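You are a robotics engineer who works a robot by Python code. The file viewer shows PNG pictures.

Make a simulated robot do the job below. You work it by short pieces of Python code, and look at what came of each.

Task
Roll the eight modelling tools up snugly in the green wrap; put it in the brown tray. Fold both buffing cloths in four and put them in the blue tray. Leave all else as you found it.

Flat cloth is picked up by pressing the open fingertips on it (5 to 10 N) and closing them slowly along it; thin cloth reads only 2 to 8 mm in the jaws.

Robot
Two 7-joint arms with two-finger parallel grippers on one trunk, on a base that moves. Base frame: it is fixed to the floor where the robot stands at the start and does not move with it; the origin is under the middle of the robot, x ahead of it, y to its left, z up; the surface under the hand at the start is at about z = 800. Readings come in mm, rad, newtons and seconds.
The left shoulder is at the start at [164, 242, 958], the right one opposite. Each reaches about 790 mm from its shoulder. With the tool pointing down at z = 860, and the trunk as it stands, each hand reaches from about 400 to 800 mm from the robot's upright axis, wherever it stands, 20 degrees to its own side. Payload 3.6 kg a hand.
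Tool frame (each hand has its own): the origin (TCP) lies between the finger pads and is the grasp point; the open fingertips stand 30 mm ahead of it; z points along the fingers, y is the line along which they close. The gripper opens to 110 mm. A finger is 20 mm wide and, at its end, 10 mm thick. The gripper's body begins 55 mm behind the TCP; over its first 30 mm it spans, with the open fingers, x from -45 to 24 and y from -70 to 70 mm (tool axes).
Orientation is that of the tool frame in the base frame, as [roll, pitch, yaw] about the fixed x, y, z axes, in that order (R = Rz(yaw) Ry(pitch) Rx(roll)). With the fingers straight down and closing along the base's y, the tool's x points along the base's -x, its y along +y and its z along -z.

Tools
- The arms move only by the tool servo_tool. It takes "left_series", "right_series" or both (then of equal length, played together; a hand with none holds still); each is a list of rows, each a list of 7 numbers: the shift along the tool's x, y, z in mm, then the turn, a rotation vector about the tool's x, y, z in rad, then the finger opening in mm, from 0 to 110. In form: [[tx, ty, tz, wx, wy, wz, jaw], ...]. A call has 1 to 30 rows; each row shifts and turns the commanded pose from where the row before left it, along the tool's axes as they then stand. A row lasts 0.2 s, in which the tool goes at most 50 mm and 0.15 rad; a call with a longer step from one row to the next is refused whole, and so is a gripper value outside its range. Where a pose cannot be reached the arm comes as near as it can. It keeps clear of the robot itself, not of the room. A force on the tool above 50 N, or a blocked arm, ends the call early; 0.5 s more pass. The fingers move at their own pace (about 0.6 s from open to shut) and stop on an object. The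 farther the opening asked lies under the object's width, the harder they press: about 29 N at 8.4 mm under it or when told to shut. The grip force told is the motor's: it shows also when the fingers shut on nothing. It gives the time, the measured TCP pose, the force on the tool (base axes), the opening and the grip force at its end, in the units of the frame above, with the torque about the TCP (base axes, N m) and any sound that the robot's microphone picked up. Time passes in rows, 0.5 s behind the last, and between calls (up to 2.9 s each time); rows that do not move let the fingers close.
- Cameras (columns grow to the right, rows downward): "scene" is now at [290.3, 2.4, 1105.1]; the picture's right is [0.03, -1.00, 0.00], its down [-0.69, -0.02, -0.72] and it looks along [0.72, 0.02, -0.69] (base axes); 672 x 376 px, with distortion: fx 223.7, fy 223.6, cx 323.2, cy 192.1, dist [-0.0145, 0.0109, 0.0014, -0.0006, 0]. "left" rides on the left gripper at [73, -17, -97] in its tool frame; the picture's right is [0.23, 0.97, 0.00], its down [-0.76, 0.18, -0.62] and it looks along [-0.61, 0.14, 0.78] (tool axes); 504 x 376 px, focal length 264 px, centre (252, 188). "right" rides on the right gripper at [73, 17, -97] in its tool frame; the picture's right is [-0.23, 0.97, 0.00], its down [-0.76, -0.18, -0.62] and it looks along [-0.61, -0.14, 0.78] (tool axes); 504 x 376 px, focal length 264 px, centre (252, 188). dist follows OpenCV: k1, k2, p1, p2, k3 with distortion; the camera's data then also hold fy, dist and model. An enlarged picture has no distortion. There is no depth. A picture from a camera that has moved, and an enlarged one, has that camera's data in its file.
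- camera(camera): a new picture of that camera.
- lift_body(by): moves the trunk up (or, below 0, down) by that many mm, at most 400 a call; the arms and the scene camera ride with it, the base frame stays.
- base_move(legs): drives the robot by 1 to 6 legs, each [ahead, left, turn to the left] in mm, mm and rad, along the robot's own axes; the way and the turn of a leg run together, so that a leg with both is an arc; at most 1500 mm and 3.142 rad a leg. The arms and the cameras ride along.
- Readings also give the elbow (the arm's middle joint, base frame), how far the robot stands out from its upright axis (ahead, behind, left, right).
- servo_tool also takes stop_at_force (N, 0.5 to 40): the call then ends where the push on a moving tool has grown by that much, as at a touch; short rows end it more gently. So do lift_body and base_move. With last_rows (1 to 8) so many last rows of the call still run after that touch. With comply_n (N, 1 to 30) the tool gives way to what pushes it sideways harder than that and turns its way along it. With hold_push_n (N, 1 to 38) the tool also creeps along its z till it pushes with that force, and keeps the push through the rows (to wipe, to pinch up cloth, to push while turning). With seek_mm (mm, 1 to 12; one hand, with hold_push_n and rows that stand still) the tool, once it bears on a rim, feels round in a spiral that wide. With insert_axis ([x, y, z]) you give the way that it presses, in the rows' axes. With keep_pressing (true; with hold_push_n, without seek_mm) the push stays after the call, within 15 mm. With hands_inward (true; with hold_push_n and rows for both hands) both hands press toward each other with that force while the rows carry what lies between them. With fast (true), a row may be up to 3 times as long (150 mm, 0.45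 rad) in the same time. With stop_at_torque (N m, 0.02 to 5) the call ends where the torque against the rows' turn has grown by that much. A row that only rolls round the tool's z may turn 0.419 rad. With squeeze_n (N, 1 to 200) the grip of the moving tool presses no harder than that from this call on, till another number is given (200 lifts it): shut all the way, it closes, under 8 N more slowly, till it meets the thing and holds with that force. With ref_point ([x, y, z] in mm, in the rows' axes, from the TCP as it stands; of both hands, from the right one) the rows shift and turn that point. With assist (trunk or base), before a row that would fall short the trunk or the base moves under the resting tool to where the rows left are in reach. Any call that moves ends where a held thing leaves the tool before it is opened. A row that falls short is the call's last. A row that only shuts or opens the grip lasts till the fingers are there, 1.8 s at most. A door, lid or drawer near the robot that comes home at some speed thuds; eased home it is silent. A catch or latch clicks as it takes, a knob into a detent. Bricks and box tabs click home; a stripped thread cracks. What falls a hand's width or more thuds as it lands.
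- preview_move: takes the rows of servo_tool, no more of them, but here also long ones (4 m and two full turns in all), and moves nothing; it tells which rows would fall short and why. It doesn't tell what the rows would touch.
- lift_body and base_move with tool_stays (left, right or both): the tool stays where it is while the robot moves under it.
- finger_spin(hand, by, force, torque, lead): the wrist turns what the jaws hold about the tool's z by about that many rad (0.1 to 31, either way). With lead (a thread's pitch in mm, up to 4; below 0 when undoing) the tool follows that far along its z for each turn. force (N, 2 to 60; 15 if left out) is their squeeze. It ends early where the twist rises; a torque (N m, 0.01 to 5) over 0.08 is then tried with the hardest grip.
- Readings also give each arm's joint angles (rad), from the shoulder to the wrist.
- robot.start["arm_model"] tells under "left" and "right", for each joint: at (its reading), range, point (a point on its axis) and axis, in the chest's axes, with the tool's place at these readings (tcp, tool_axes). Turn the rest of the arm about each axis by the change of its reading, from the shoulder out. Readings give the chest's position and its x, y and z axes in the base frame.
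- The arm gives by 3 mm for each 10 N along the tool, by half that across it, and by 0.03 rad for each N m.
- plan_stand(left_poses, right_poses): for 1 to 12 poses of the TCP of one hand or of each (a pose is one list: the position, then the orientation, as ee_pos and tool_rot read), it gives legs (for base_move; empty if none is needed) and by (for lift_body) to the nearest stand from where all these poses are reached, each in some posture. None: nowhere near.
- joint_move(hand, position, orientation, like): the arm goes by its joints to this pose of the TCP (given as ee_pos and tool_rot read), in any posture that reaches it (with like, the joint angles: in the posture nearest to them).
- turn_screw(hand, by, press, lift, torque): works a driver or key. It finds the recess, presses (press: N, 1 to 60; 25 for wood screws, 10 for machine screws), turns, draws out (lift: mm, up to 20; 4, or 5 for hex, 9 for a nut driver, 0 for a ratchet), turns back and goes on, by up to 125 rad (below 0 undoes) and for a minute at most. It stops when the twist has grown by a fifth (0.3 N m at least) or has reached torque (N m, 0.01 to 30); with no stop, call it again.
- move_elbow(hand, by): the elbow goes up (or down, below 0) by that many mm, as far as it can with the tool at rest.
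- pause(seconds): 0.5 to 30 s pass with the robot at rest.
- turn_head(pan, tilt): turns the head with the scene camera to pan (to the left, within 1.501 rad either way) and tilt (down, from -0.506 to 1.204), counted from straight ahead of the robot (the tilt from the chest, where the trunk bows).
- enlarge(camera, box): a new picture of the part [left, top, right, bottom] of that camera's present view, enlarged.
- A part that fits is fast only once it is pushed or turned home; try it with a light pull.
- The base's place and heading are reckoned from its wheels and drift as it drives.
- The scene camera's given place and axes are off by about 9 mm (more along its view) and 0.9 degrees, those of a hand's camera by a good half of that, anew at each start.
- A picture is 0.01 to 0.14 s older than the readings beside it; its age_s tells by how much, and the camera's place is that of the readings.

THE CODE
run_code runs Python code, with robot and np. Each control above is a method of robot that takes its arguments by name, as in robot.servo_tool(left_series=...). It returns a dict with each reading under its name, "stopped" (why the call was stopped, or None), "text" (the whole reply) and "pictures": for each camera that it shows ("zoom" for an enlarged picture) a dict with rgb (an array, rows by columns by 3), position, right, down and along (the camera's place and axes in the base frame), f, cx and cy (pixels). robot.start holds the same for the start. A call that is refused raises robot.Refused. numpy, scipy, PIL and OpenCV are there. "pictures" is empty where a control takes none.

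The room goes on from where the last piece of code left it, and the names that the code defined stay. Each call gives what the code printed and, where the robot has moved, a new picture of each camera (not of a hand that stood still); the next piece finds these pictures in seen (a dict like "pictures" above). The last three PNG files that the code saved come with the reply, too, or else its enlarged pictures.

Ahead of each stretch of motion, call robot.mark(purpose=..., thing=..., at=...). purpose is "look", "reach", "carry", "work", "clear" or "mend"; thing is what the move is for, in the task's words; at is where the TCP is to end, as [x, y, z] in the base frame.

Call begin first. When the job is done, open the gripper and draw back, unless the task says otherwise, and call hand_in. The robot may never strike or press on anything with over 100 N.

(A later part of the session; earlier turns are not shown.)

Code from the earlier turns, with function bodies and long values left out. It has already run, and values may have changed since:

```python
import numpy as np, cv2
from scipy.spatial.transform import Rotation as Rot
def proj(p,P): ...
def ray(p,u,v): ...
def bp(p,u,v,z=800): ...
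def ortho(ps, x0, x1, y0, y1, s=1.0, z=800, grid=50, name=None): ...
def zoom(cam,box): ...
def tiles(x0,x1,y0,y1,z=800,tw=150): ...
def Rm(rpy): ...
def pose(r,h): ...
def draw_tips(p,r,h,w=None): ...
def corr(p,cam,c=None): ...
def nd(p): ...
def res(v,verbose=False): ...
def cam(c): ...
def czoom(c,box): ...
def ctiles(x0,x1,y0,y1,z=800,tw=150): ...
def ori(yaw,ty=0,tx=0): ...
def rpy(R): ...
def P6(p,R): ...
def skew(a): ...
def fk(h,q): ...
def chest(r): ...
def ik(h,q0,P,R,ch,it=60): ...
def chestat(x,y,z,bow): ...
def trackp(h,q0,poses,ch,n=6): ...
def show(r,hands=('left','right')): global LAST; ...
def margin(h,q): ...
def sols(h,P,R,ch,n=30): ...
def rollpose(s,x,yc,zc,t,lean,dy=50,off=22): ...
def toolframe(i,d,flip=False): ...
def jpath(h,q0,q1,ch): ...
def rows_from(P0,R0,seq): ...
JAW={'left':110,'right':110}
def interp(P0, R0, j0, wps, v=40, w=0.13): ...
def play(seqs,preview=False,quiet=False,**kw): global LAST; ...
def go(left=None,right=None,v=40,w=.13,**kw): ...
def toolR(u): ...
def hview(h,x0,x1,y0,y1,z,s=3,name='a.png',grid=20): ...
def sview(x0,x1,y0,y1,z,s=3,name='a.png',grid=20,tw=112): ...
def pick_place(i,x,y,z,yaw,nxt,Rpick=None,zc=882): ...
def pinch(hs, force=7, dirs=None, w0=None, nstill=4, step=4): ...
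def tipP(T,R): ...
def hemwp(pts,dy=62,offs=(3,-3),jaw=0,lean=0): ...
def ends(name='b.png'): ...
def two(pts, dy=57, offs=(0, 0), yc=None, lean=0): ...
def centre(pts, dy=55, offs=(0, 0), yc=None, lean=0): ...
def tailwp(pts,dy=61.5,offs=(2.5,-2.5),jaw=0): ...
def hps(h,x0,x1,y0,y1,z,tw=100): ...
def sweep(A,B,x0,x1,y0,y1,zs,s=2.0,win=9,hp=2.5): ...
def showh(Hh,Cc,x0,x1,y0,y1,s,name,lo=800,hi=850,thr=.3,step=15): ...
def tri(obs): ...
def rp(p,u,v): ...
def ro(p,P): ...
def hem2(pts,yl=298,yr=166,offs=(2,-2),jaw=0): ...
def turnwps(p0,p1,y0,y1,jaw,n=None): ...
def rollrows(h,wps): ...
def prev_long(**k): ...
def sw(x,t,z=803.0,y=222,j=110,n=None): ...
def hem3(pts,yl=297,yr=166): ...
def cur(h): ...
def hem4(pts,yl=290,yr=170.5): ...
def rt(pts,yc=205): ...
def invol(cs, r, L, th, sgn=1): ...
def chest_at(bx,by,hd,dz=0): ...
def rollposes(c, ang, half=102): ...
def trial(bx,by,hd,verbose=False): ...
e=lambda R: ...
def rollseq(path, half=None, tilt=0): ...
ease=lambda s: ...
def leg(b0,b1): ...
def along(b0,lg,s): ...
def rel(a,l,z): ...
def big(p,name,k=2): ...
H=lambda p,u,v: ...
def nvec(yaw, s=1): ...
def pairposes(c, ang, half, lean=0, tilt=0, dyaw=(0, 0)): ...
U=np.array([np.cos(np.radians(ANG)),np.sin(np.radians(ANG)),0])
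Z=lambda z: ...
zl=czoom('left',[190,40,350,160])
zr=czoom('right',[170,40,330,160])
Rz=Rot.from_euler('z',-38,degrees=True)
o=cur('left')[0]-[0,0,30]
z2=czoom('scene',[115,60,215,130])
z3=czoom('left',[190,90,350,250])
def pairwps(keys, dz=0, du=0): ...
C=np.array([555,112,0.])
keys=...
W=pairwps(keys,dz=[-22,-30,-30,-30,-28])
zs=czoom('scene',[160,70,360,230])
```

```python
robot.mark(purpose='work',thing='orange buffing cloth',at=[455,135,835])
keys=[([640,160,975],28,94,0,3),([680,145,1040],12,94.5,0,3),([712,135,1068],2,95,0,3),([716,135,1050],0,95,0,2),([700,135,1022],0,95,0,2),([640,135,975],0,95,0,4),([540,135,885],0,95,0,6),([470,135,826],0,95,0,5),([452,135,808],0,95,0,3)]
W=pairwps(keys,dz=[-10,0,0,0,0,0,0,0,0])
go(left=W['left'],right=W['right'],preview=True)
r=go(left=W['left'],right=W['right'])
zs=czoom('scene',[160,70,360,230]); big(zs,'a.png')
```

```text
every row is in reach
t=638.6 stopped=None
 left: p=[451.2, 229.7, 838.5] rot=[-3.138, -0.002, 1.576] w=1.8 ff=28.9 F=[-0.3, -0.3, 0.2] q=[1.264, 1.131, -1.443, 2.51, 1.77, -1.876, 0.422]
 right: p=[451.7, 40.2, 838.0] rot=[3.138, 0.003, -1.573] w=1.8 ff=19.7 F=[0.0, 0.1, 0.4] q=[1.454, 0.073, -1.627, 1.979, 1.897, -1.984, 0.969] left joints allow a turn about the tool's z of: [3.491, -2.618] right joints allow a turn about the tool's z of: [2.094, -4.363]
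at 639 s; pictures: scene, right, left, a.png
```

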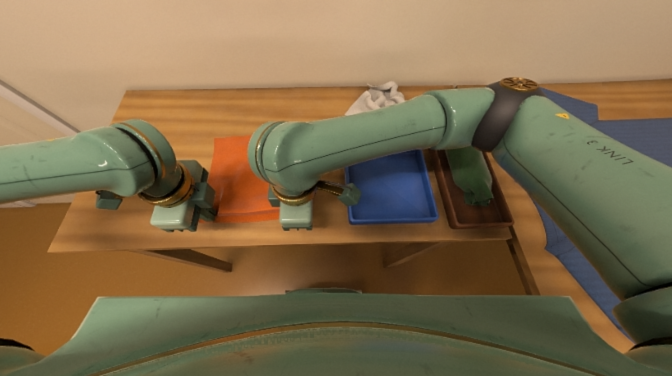

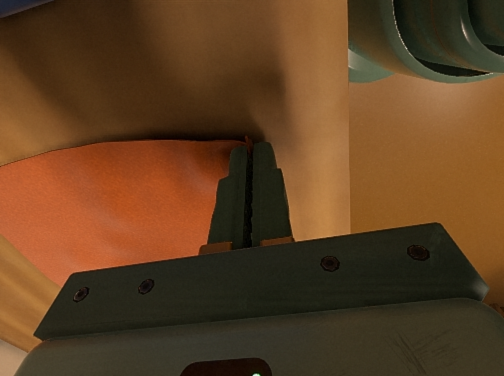

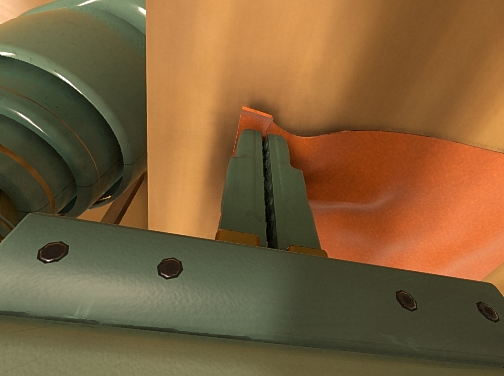

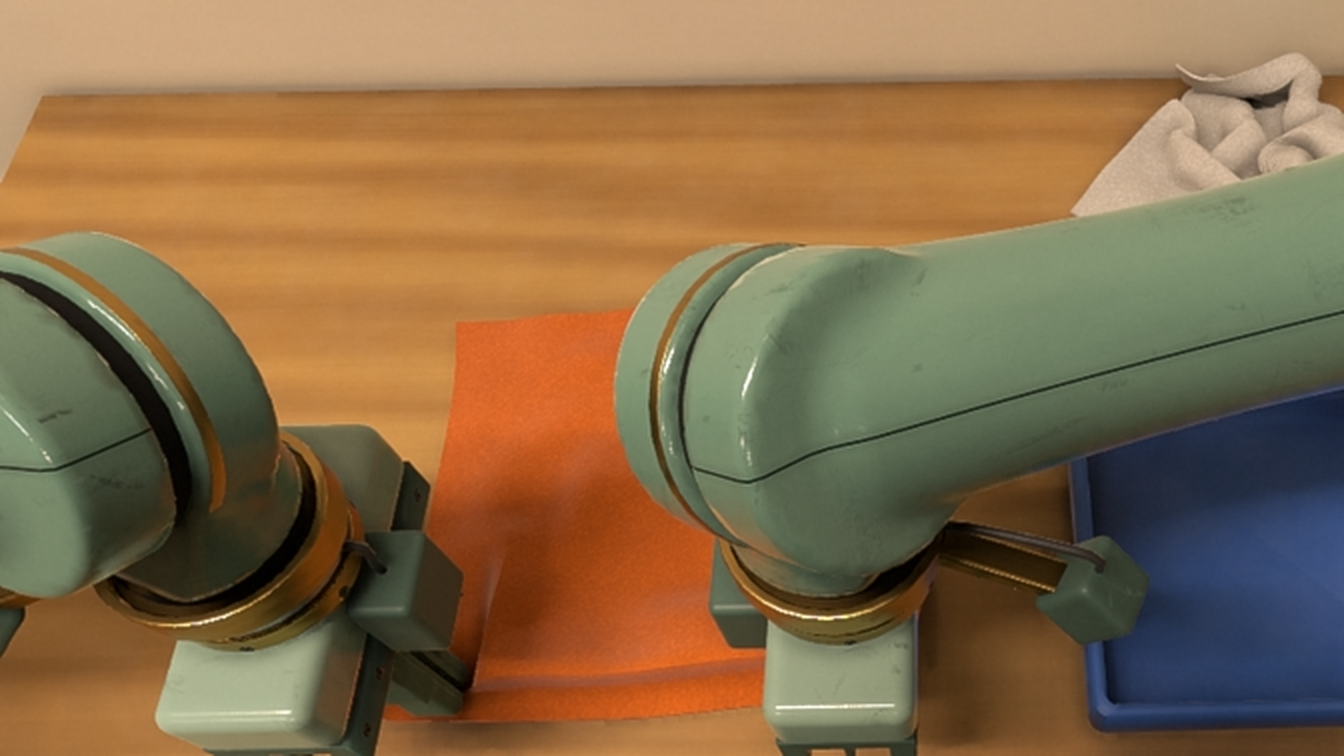

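```python
def unpinch(hs,dirs,w=22,force=4,nstill=3,tilt=None):
    seqs={}
    for h in hs:
        P,R=cur(h); d=np.array(dirs[h],float); s=[(P,R,0)]*nstill
        for j in np.linspace(4,w,6): s.append((P+d*(j-2)/2,R,j))
        s+=[s[-1]]; seqs[h]=s
    return seqs
robot.mark(purpose='clear',thing='orange buffing cloth',at=[440,135,833])
Wd={'left':[([452,229.7,835],ori(90,2),0,1)],'right':[([451.7,40.2,834],ori(-90),0,1)]}
r=go(left=Wd['left'],right=Wd['right'],quiet=True)
S=unpinch(['left','right'],{'left':[-1,0,0],'right':[-1,0,0]},w=24)
play(S,preview=True)
r=play(S,hold_push_n=4)
ends('a.png')
```

```text
every row is in reach
t=642.4 stopped=None
 left: p=[443.0, 229.7, 834.3] rot=[-3.107, 0.002, 1.568] w=23.6 ff=0.2 F=[-0.3, -0.1, 0.6] q=[1.25, 1.134, -1.45, 2.512, 1.778, -1.869, 0.41]
 right: p=[439.7, 40.1, 833.7] rot=[-3.138, -0.005, -1.571] w=24.2 ff=0.1 F=[-0.4, 0.2, 0.7] q=[1.457, 0.058, -1.658, 2.004, 1.885, -1.979, 1.012] left hand out of reach, approached as far as the arm can: row 9 (row 9: joint 4 at its end (1 is at the shoulder); short by 0.0 mm and 0.0 rad) left joints allow a turn about the tool's z of: [3.491, -2.618] right joints allow a turn about the tool's z of: [2.094, -4.363]
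at 642 s; pictures: scene, right, left, a.png
```

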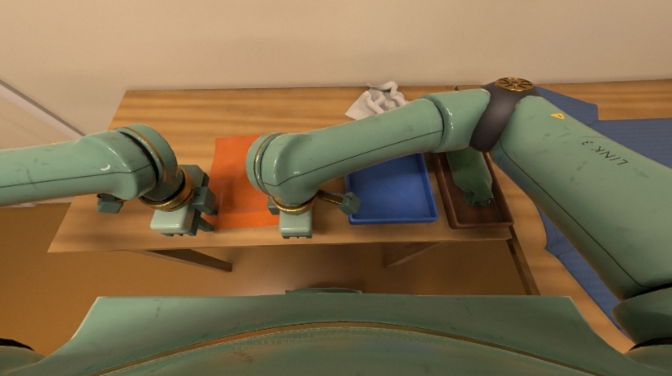

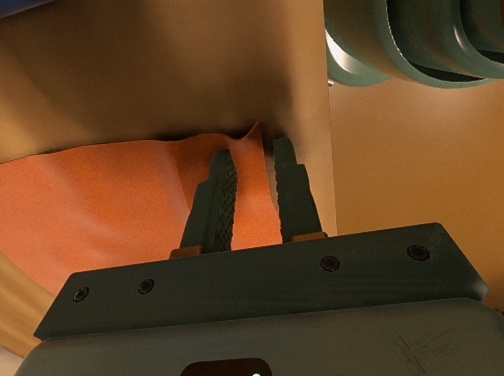

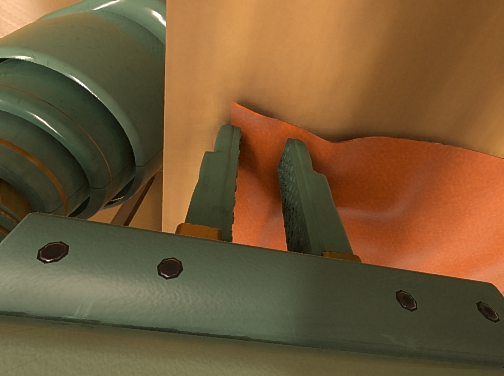

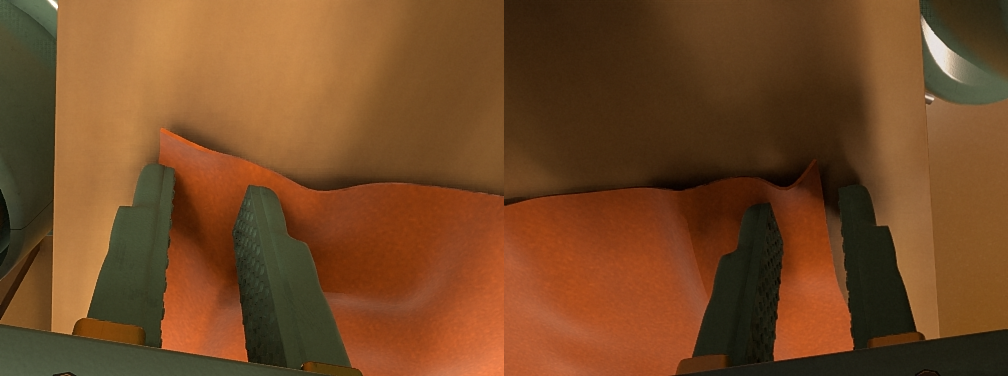

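```python
robot.mark(purpose='reach',thing='orange buffing cloth',at=[555,140,885])
PL,RL=cur('left'); PR,RR=cur('right')
L=[(PL+[4,0,16],RL,24,2),([490,245,880],ori(90),26,2),([550,255,900],ori(90),28,3)]
Rr=[(PR+[0,0,16],RR,24,2),([490,28,880],ori(-90),26,2),([560,18,900],ori(-90),28,3)]
r=go(left=L,right=Rr)
sview(390,720,-30,310,802,s=3,name='c.png',grid=20)
hview('left',400,700,150,300,802,s=3.3,name='a.png',grid=20)
hview('right',400,700,-30,120,802,s=3.3,name='b.png',grid=20)
```

```text
t=643.2 stopped=None
 left: p=[445.3, 229.2, 842.0] rot=[-3.107, 0.002, 1.568] w=23.6 ff=0.1 F=[-0.4, -0.1, 0.2] q=[1.276, 1.131, -1.443, 2.513, 1.819, -1.885, 0.419]
 right: p=[439.7, 40.3, 849.4] rot=[-3.136, -0.005, -1.571] w=24.2 ff=0.1 F=[-0.3, 0.3, 0.5] q=[1.503, 0.054, -1.642, 2.019, 1.936, -1.983, 1.031] left hand out of reach, approached as far as the arm can: row 2 (row 2: joint 4 at its end (1 is at the shoulder); short by 9.0 mm and 0.0 rad) left joints allow a turn about the tool's z of: [3.491, -2.618] right joints allow a turn about the tool's z of: [2.094, -4.363]
at 643 s; pictures: scene, right, left, c.png, a.png, b.png
```

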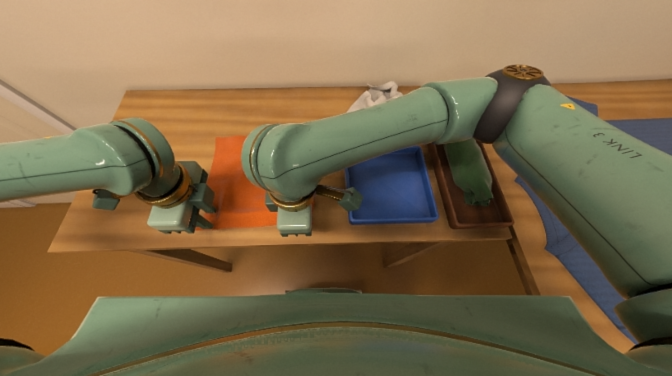

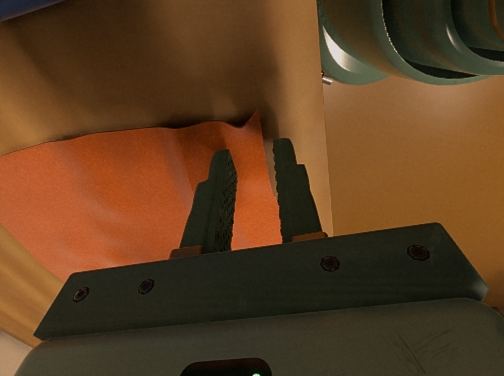

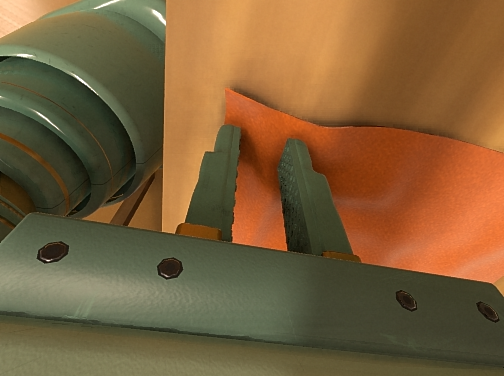

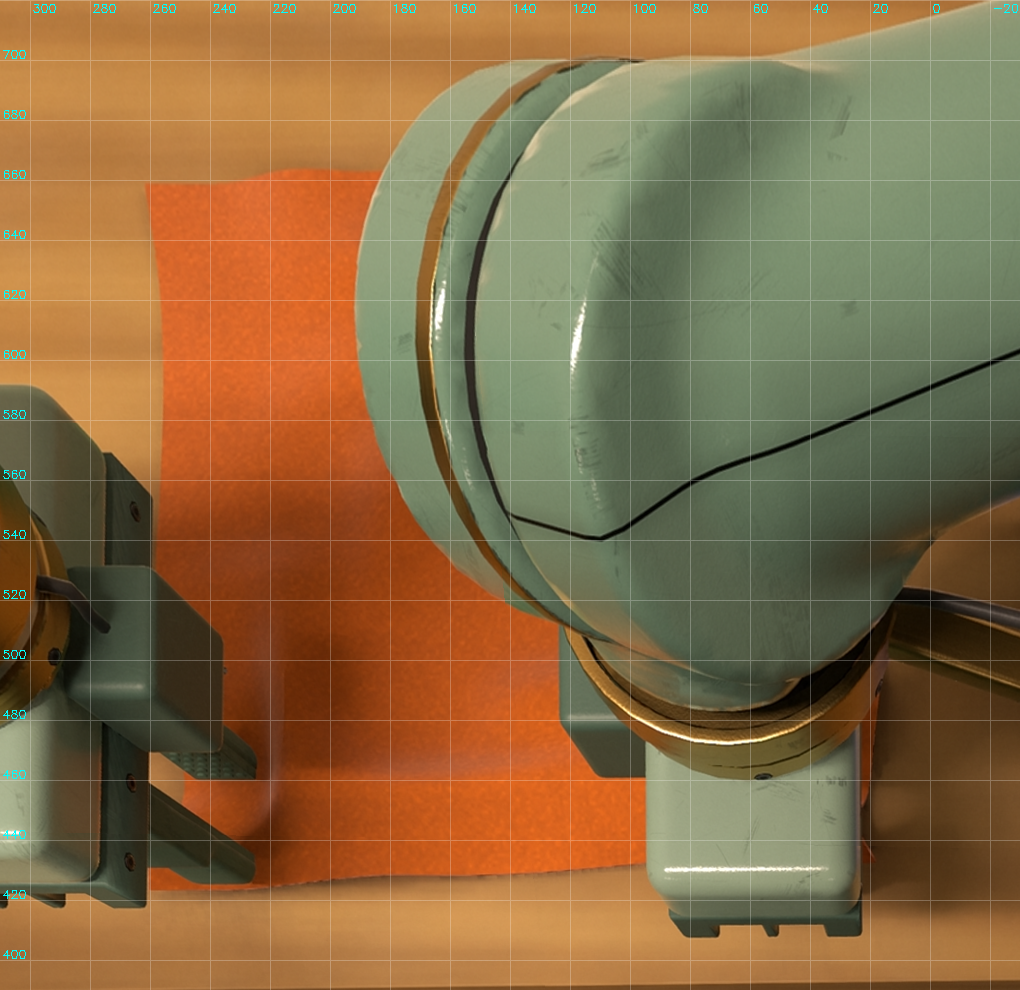

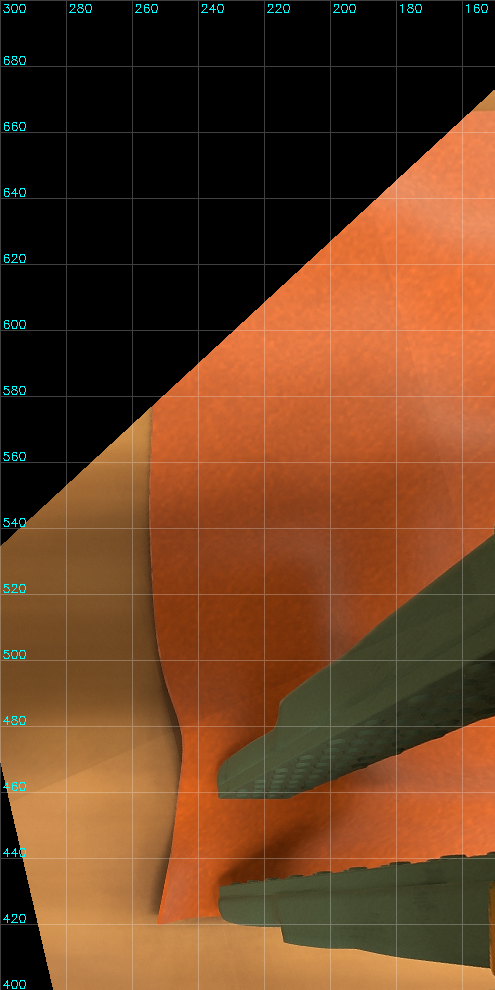

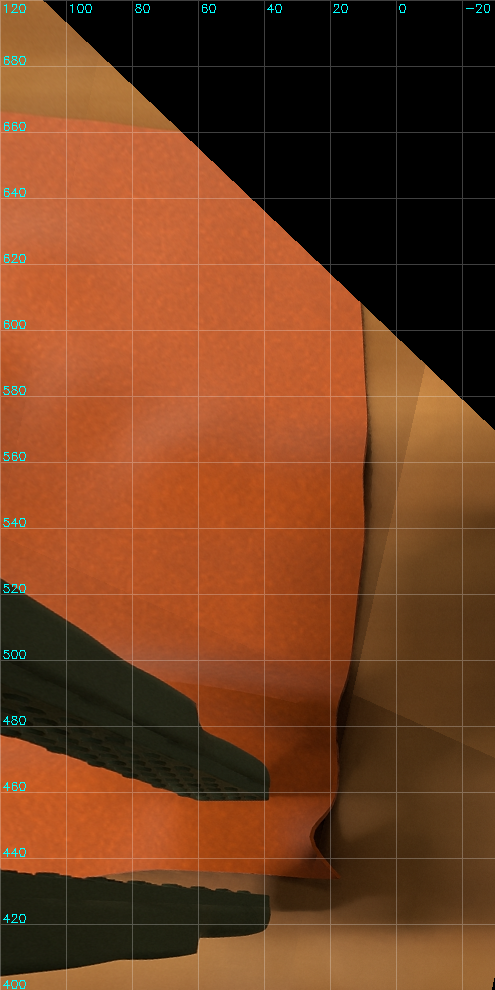

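```python
L=[([452,230,858],ori(90,6),24,2),([495,245,882],ori(90,3),26,2),([545,255,900],ori(90),28,3)]
Rr=[([450,38,862],ori(-90),24,2),([495,28,882],ori(-90),26,2),([548,16,900],ori(-90),28,3)]
go(left=L,right=Rr,preview=True)
r=go(left=L,right=Rr)
sview(390,720,-30,310,802,s=3,name='c.png',grid=20)
hview('left',400,700,150,300,802,s=3.3,name='a.png',grid=20)
hview('right',400,700,-30,120,802,s=3.3,name='b.png',grid=20)
```

```text
every row is in reach
t=645.0 stopped=None
 left: p=[546.1, 255.6, 899.8] rot=[-3.135, 0.004, 1.572] w=26.6 ff=0.0 F=[-0.6, -0.1, 0.1] q=[1.473, 1.098, -1.333, 2.217, 2.1, -1.988, 0.202]
 right: p=[548.8, 15.9, 900.1] rot=[3.138, 0.004, -1.57] w=27.2 ff=0.1 F=[-0.1, -0.2, 0.4] q=[1.593, 0.168, -1.48, 1.794, 2.094, -2.047, 0.707] left joints allow a turn about the tool's z of: [3.665, -2.967] right joints allow a turn about the tool's z of: [3.316, -4.014]
at 645 s; pictures: scene, right, left, c.png, a.png, b.png
```

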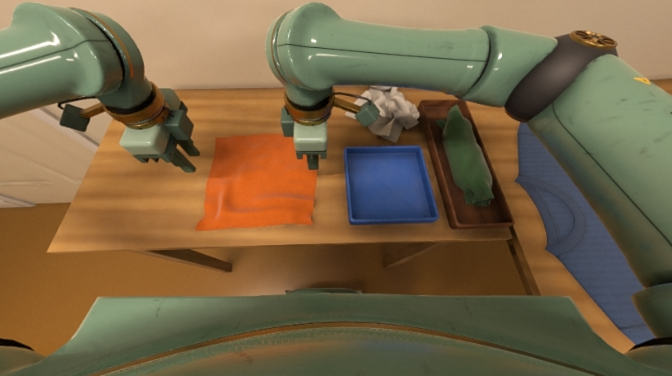

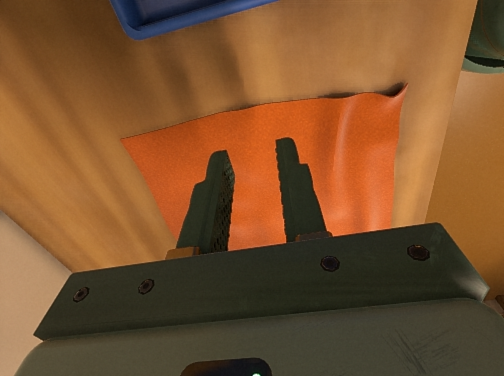

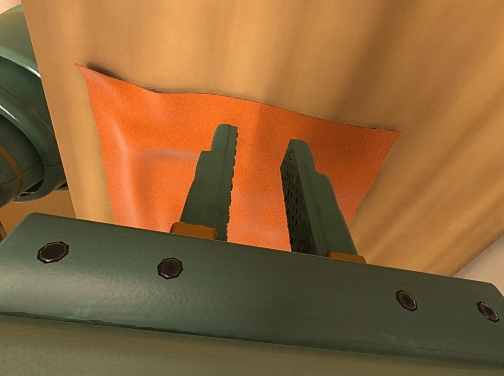

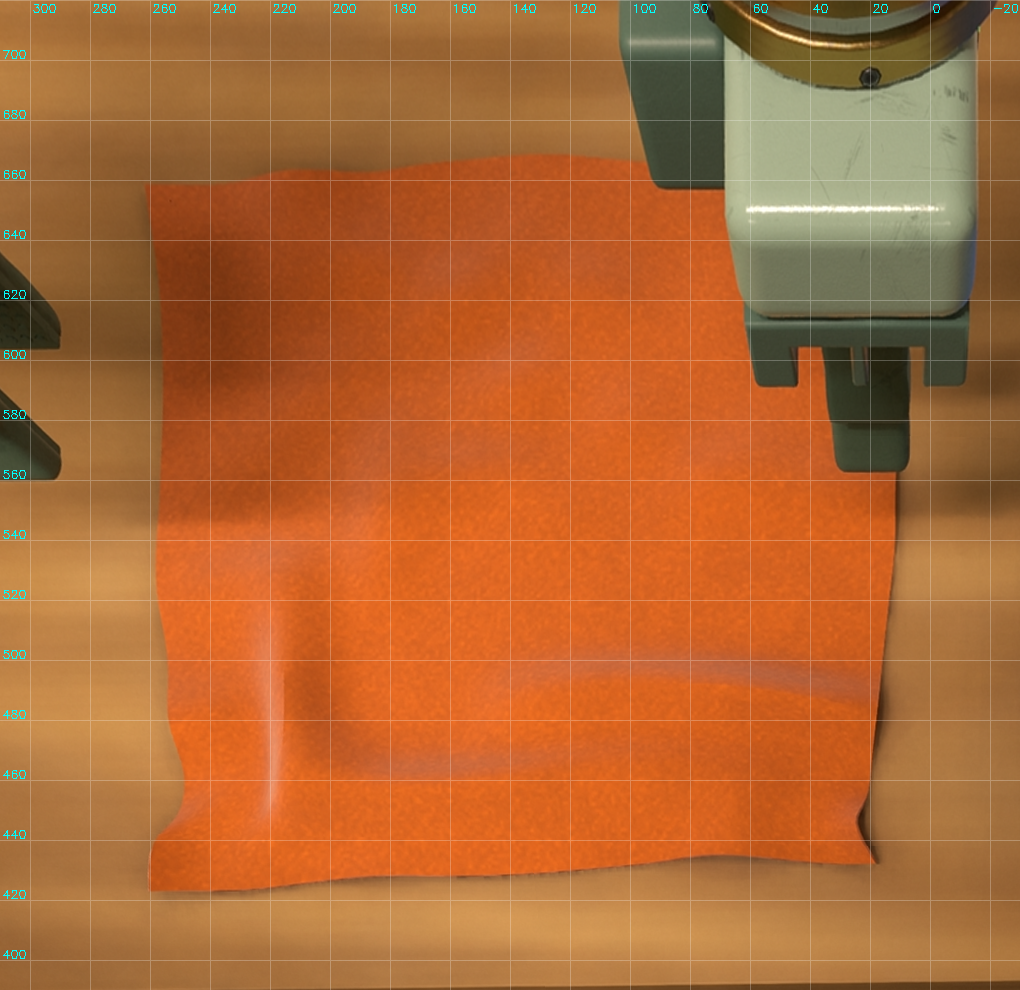

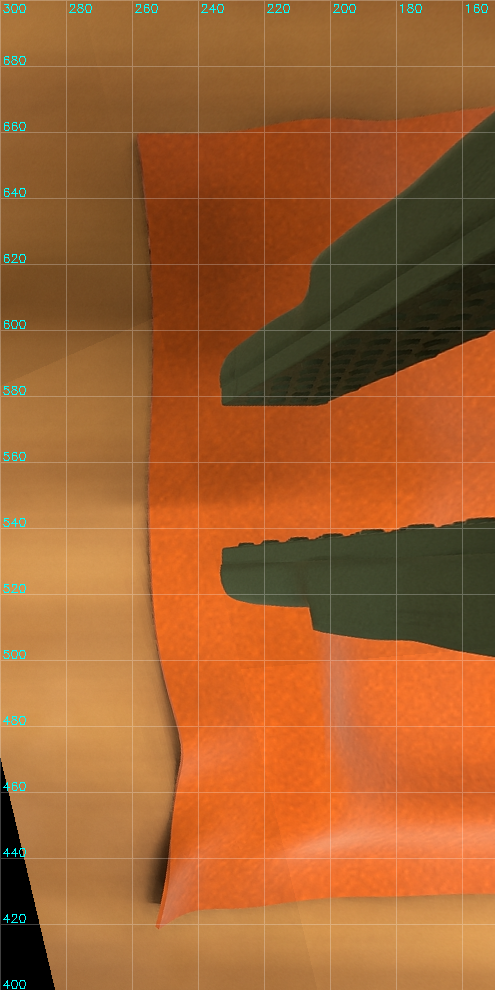

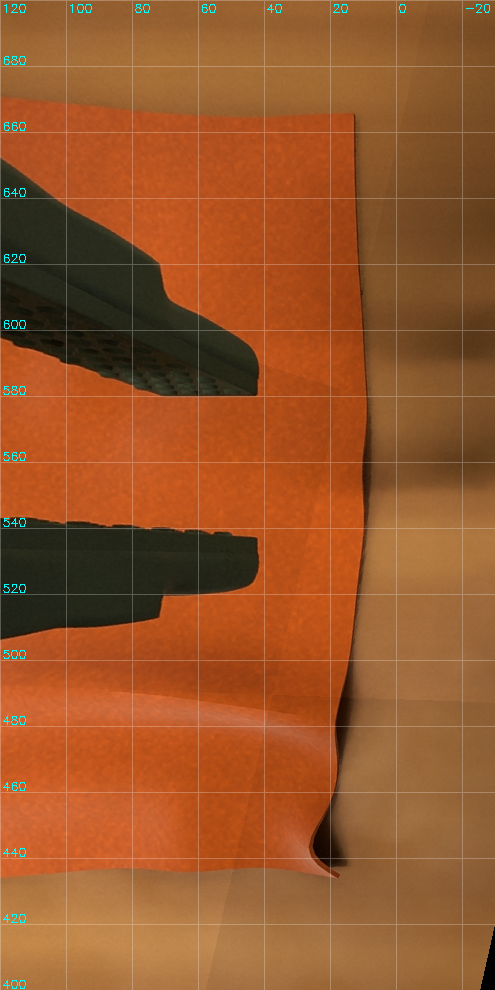

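```python
robot.mark(purpose='reach',thing='orange buffing cloth',at=[541,133,833])
L=[([540,240,852],ori(91),24,3),([539,238,835.5],ori(91),24,2)]
Rr=[([545,26,852],ori(-89),24,3),([544.5,28,834.5],ori(-89),24,2)]
r=go(left=L,right=Rr,quiet=True)
r=pinch(['left','right'],force=7,nstill=6,step=4)
ends('a.png')
```

```text
t=654.4 stopped=None
 left: p=[538.5, 237.3, 833.2] rot=[3.138, -0.003, 1.59] w=0.0 ff=22.6 F=[0.1, 0.5, 5.5] q=[1.3, 1.033, -1.375, 2.197, 1.834, -1.861, 0.204]
 right: p=[543.8, 28.0, 831.9] rot=[-3.138, -0.002, -1.55] w=0.0 ff=1.9 F=[-0.7, -0.7, 6.5] q=[1.424, 0.127, -1.52, 1.724, 1.878, -1.993, 0.625] left joints allow a turn about the tool's z of: [3.316, -2.793] right joints allow a turn about the tool's z of: [2.443, -3.84]
at 654 s; pictures: scene, right, left, a.png
```

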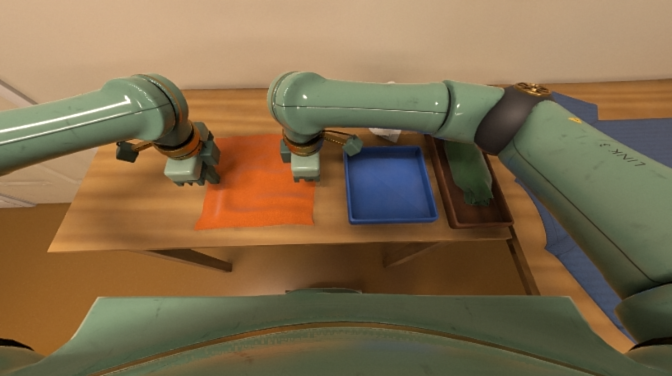

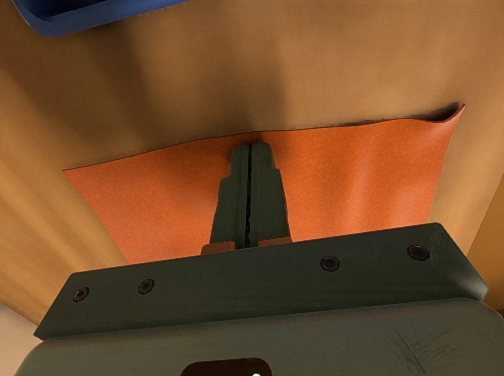

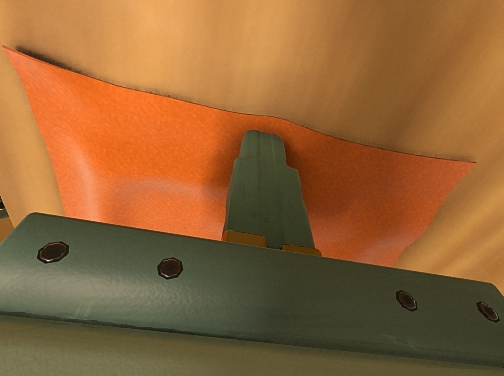

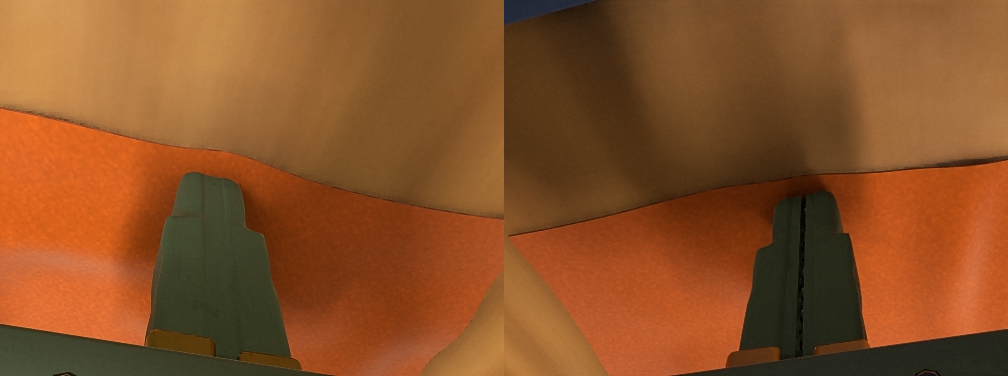

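```python
robot.mark(purpose='mend',thing='orange buffing cloth',at=[541,133,833])
L=[([539,238,842],ori(91),0,1),([539,244,841],ori(91),46,3),([539,244,835],ori(91),46,2)]
Rr=[([544.5,28,841],ori(-89),0,1),([544.5,22,840],ori(-89),46,3),([544.5,22,834],ori(-89),46,2)]
r=go(left=L,right=Rr)
seqs={}
for h in ('left','right'):
    P,R=cur(h); seqs[h]=[(P,R,46)]*6+[(P,R,j) for j in (43,40,37,34,31,28,25,22)]+[(P,R,22)]
r=play(seqs,hold_push_n=9.5)
ends('a.png')
```

```text
t=656.0 stopped=None
 left: p=[539.2, 244.3, 833.4] rot=[-3.14, -0.003, 1.59] w=46.0 ff=0.1 F=[-0.8, 0.0, 4.0] q=[1.299, 1.051, -1.37, 2.19, 1.841, -1.855, 0.178]
 right: p=[545.0, 21.5, 831.9] rot=[-3.14, -0.002, -1.557] w=46.2 ff=0.2 F=[-0.1, 0.3, 2.4] q=[1.428, 0.148, -1.522, 1.74, 1.881, -1.99, 0.625] left joints allow a turn about the tool's z of: [3.316, -2.793] right joints allow a turn about the tool's z of: [2.443, -3.84]
t=660.8 stopped=None
 left: p=[539.0, 244.2, 833.3] rot=[3.14, 0.003, 1.588] w=22.4 ff=1.2 F=[-2.3, 0.8, 11.4] q=[1.292, 1.054, -1.365, 2.192, 1.836, -1.845, 0.168]
 right: p=[544.7, 22.0, 831.6] rot=[-3.14, -0.002, -1.554] w=21.6 ff=0.1 F=[0.3, -0.1, 7.2] q=[1.428, 0.145, -1.524, 1.735, 1.881, -1.986, 0.62] left joints allow a turn about the tool's z of: [3.142, -2.793] right joints allow a turn about the tool's z of: [2.443, -3.84]
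at 661 s; pictures: scene, right, left, a.png
```

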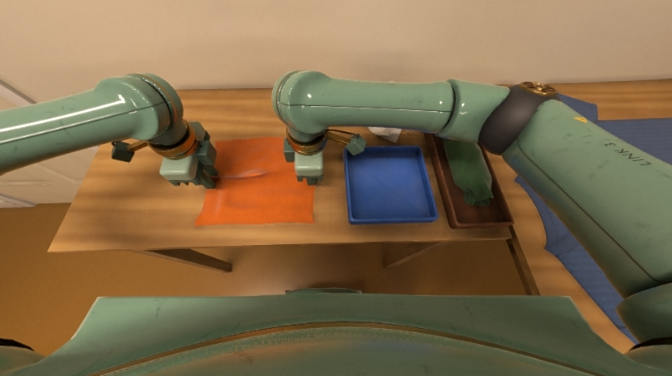

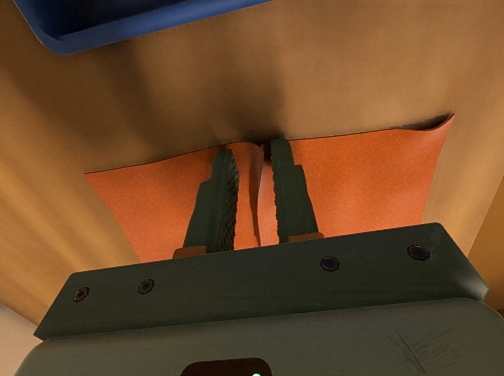

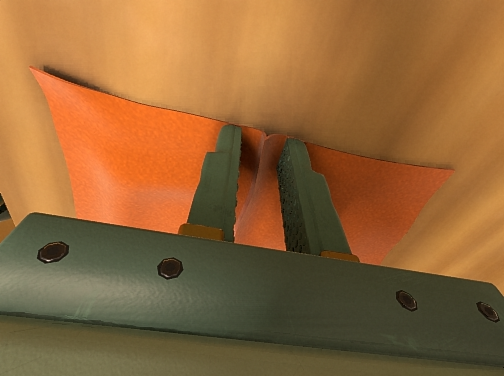

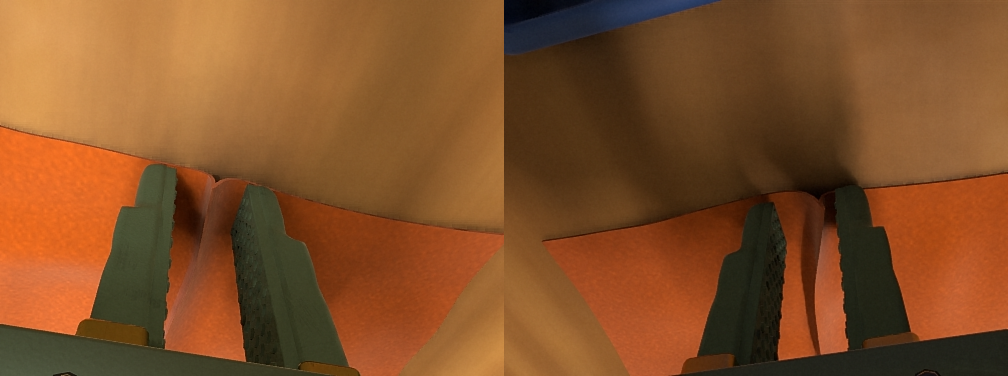

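```python
seqs={}
for h in ('left','right'):
    P,R=cur(h); seqs[h]=[(P,R,22)]*2+[(P,R,j) for j in (18,14,10,6,0,0)]
r=play(seqs,hold_push_n=7)
ends('a.png')
```

```text
t=668.2 stopped=None
 left: p=[539.2, 244.1, 833.3] rot=[3.142, -0.002, 1.586] w=7.0 ff=3.6 F=[0.4, 0.2, 6.7] q=[1.297, 1.051, -1.37, 2.192, 1.838, -1.854, 0.176]
 right: p=[544.8, 22.0, 831.6] rot=[3.141, 0.003, -1.553] w=2.4 ff=27.2 F=[-1.0, -0.3, 6.7] q=[1.429, 0.148, -1.524, 1.738, 1.88, -1.979, 0.618] left joints allow a turn about the tool's z of: [3.142, -2.793] right joints allow a turn about the tool's z of: [2.443, -3.84]
at 668 s; pictures: scene, right, left, a.png
```

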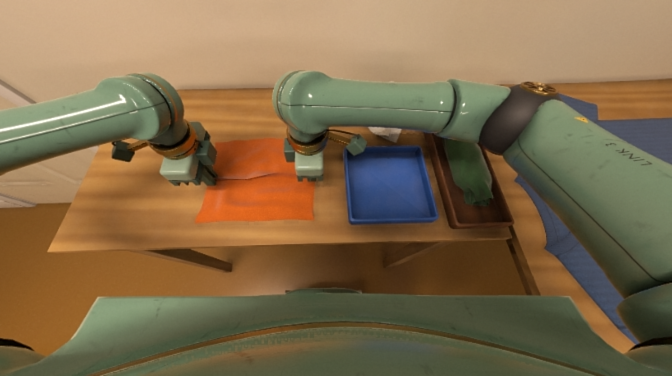

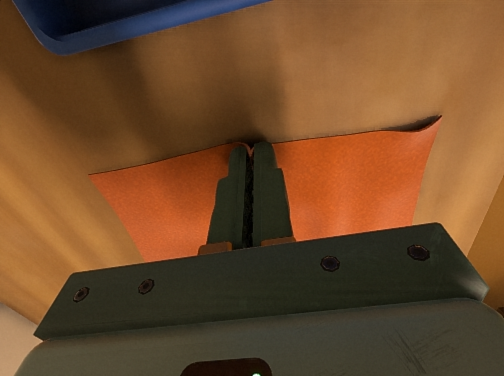

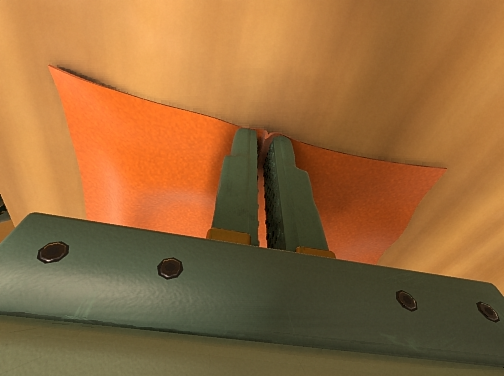

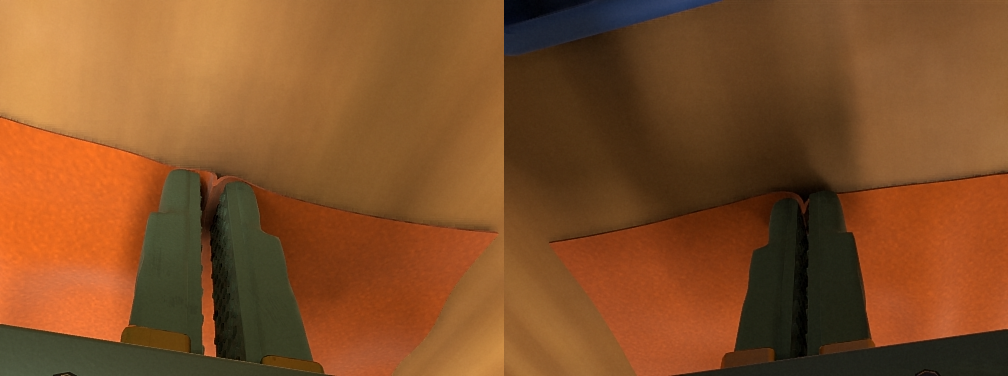

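```python
r=robot.pause(seconds=0.5); show(r)
sview(420,690,-10,290,802,s=3.3,name='c.png',grid=10)
pl=cam('left'); pr=cam('right')
print('L near',np.round(bp(pl,49,65,812)),'L far',np.round(bp(pl,447,168,802)),'R near',np.round(bp(pr,441,116,805)),'R far',np.round(bp(pr,89,174,802)))
```

```text
t=668.7 stopped=None
 left: p=[539.2, 244.1, 833.4] rot=[3.142, -0.002, 1.586] w=7.0 ff=3.3 F=[0.6, 0.1, 6.0] q=[1.297, 1.051, -1.37, 2.192, 1.838, -1.854, 0.176]
 right: p=[544.8, 22.0, 831.6] rot=[3.141, 0.003, -1.553] w=2.4 ff=27.0 F=[-1.1, -0.2, 6.7] q=[1.429, 0.148, -1.524, 1.738, 1.88, -1.979, 0.616]
L near [445. 265. 812.] L far [644. 257. 802.] R near [447.  13. 805.] R far [647.  11. 802.]
at 669 s; pictures: scene, c.png
```

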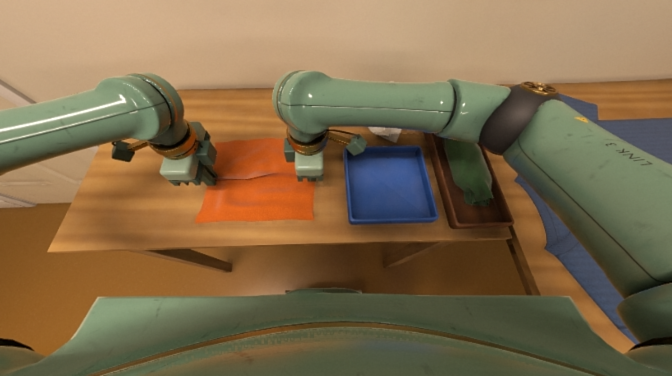

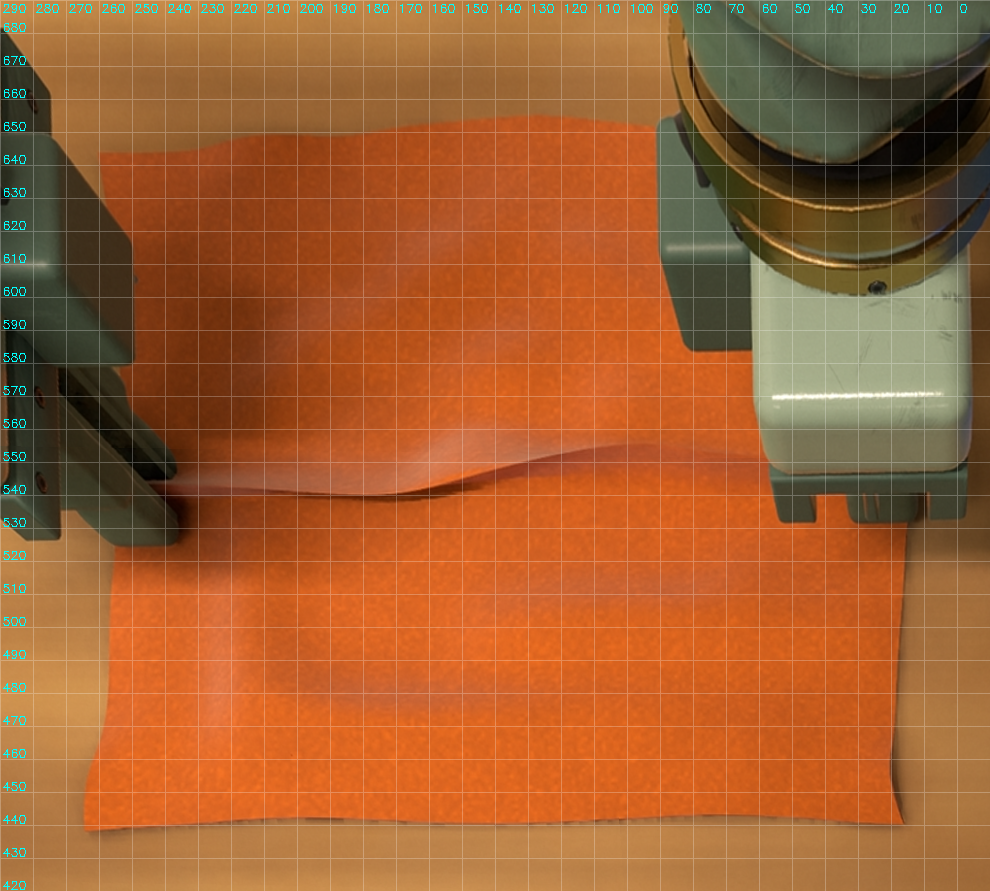

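```python
r=robot.servo_tool(left_series=[[0,0,0,0,0,0,0]]*2); JAW['left']=0; show(r)
```

```text
t=669.2 stopped=None
 left: p=[539.2, 244.1, 833.3] rot=[3.142, -0.002, 1.586] w=7.0 ff=3.4 F=[0.5, 0.1, 6.2] q=[1.297, 1.051, -1.37, 2.192, 1.838, -1.854, 0.176]
 right: p=[544.8, 22.0, 831.6] rot=[3.141, 0.003, -1.553] w=2.4 ff=27.1 F=[-1.0, -0.1, 6.6] q=[1.429, 0.148, -1.524, 1.738, 1.88, -1.979, 0.616] left joints allow a turn about the tool's z of: [3.142, -2.793]
at 669 s; pictures: scene
```

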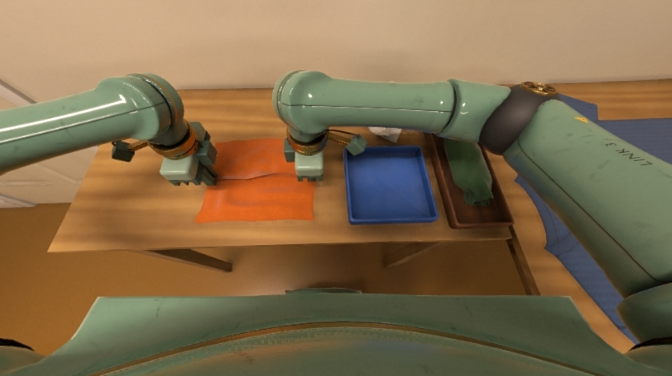

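```python
r=robot.servo_tool(left_series=[[0,0,0,0,0,0,13],[0,0,0,0,0,0,0],[0,0,0,0,0,0,0]]); JAW['left']=0; show(r)
ends('a.png')
```

```text
t=671.5 stopped=None
 left: p=[539.5, 244.2, 833.7] rot=[-3.14, -0.002, 1.588] w=2.4 ff=29.3 F=[-0.7, -0.2, 0.9] q=[1.299, 1.051, -1.368, 2.19, 1.843, -1.855, 0.175]
 right: p=[544.9, 22.0, 831.6] rot=[3.141, 0.003, -1.553] w=2.4 ff=26.6 F=[-1.4, -0.3, 6.8] q=[1.429, 0.148, -1.524, 1.738, 1.88, -1.979, 0.618] left joints allow a turn about the tool's z of: [3.316, -2.793]
at 671 s; pictures: scene, left, a.png
```

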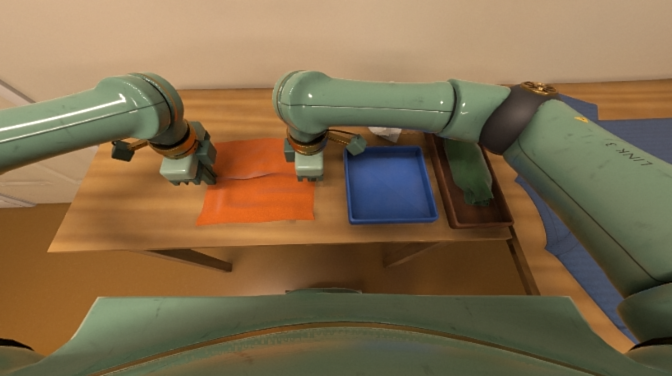

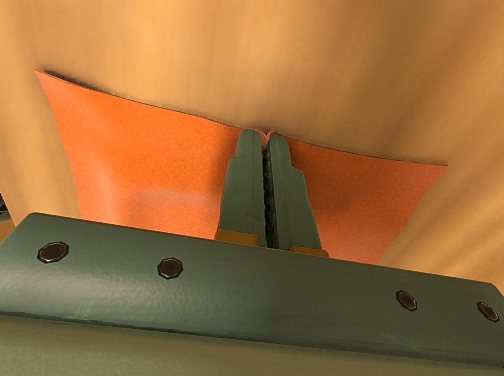

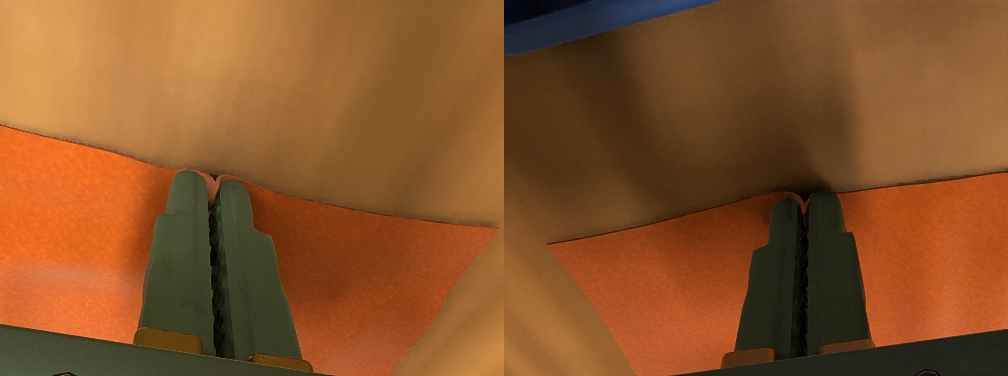

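```python
ANG=36; U=np.array([np.cos(np.radians(ANG)),np.sin(np.radians(ANG)),0]); C=np.array([585,140,0.])
robot.mark(purpose='work',thing='orange buffing cloth',at=list(C+60*U+Z(835)))
keys=[([542,133,830],1.4,111.4,0,2),([542,133,885],3,111.6,0,3),([540,128,925],10,111.6,0,2),(C-70*U+Z(935),ANG,111.6,0,6)]
W=pairwps(keys)
go(left=W['left'],right=W['right'],preview=True)
r=go(left=W['left'],right=W['right'])
ends('b.png')
zs=czoom('scene',[140,70,360,230]); big(zs,'a.png')
```

```text
every row is in reach
t=674.6 stopped=None
 left: p=[463.0, 189.6, 962.7] rot=[-3.137, -0.007, 2.197] w=2.4 ff=29.3 F=[-0.5, -0.1, 0.1] q=[1.834, 0.965, -1.497, 2.508, 2.344, -1.979, 1.272]
 right: p=[594.6, 9.0, 961.8] rot=[3.14, 0.0, -0.949] w=2.4 ff=27.5 F=[-0.5, 0.3, 0.7] q=[1.641, 0.141, -1.316, 1.634, 2.274, -2.283, 0.079] left joints allow a turn about the tool's z of: [0.0, 0.0] right joints allow a turn about the tool's z of: [3.84, -3.491]
at 675 s; pictures: scene, right, left, b.png, a.png
```

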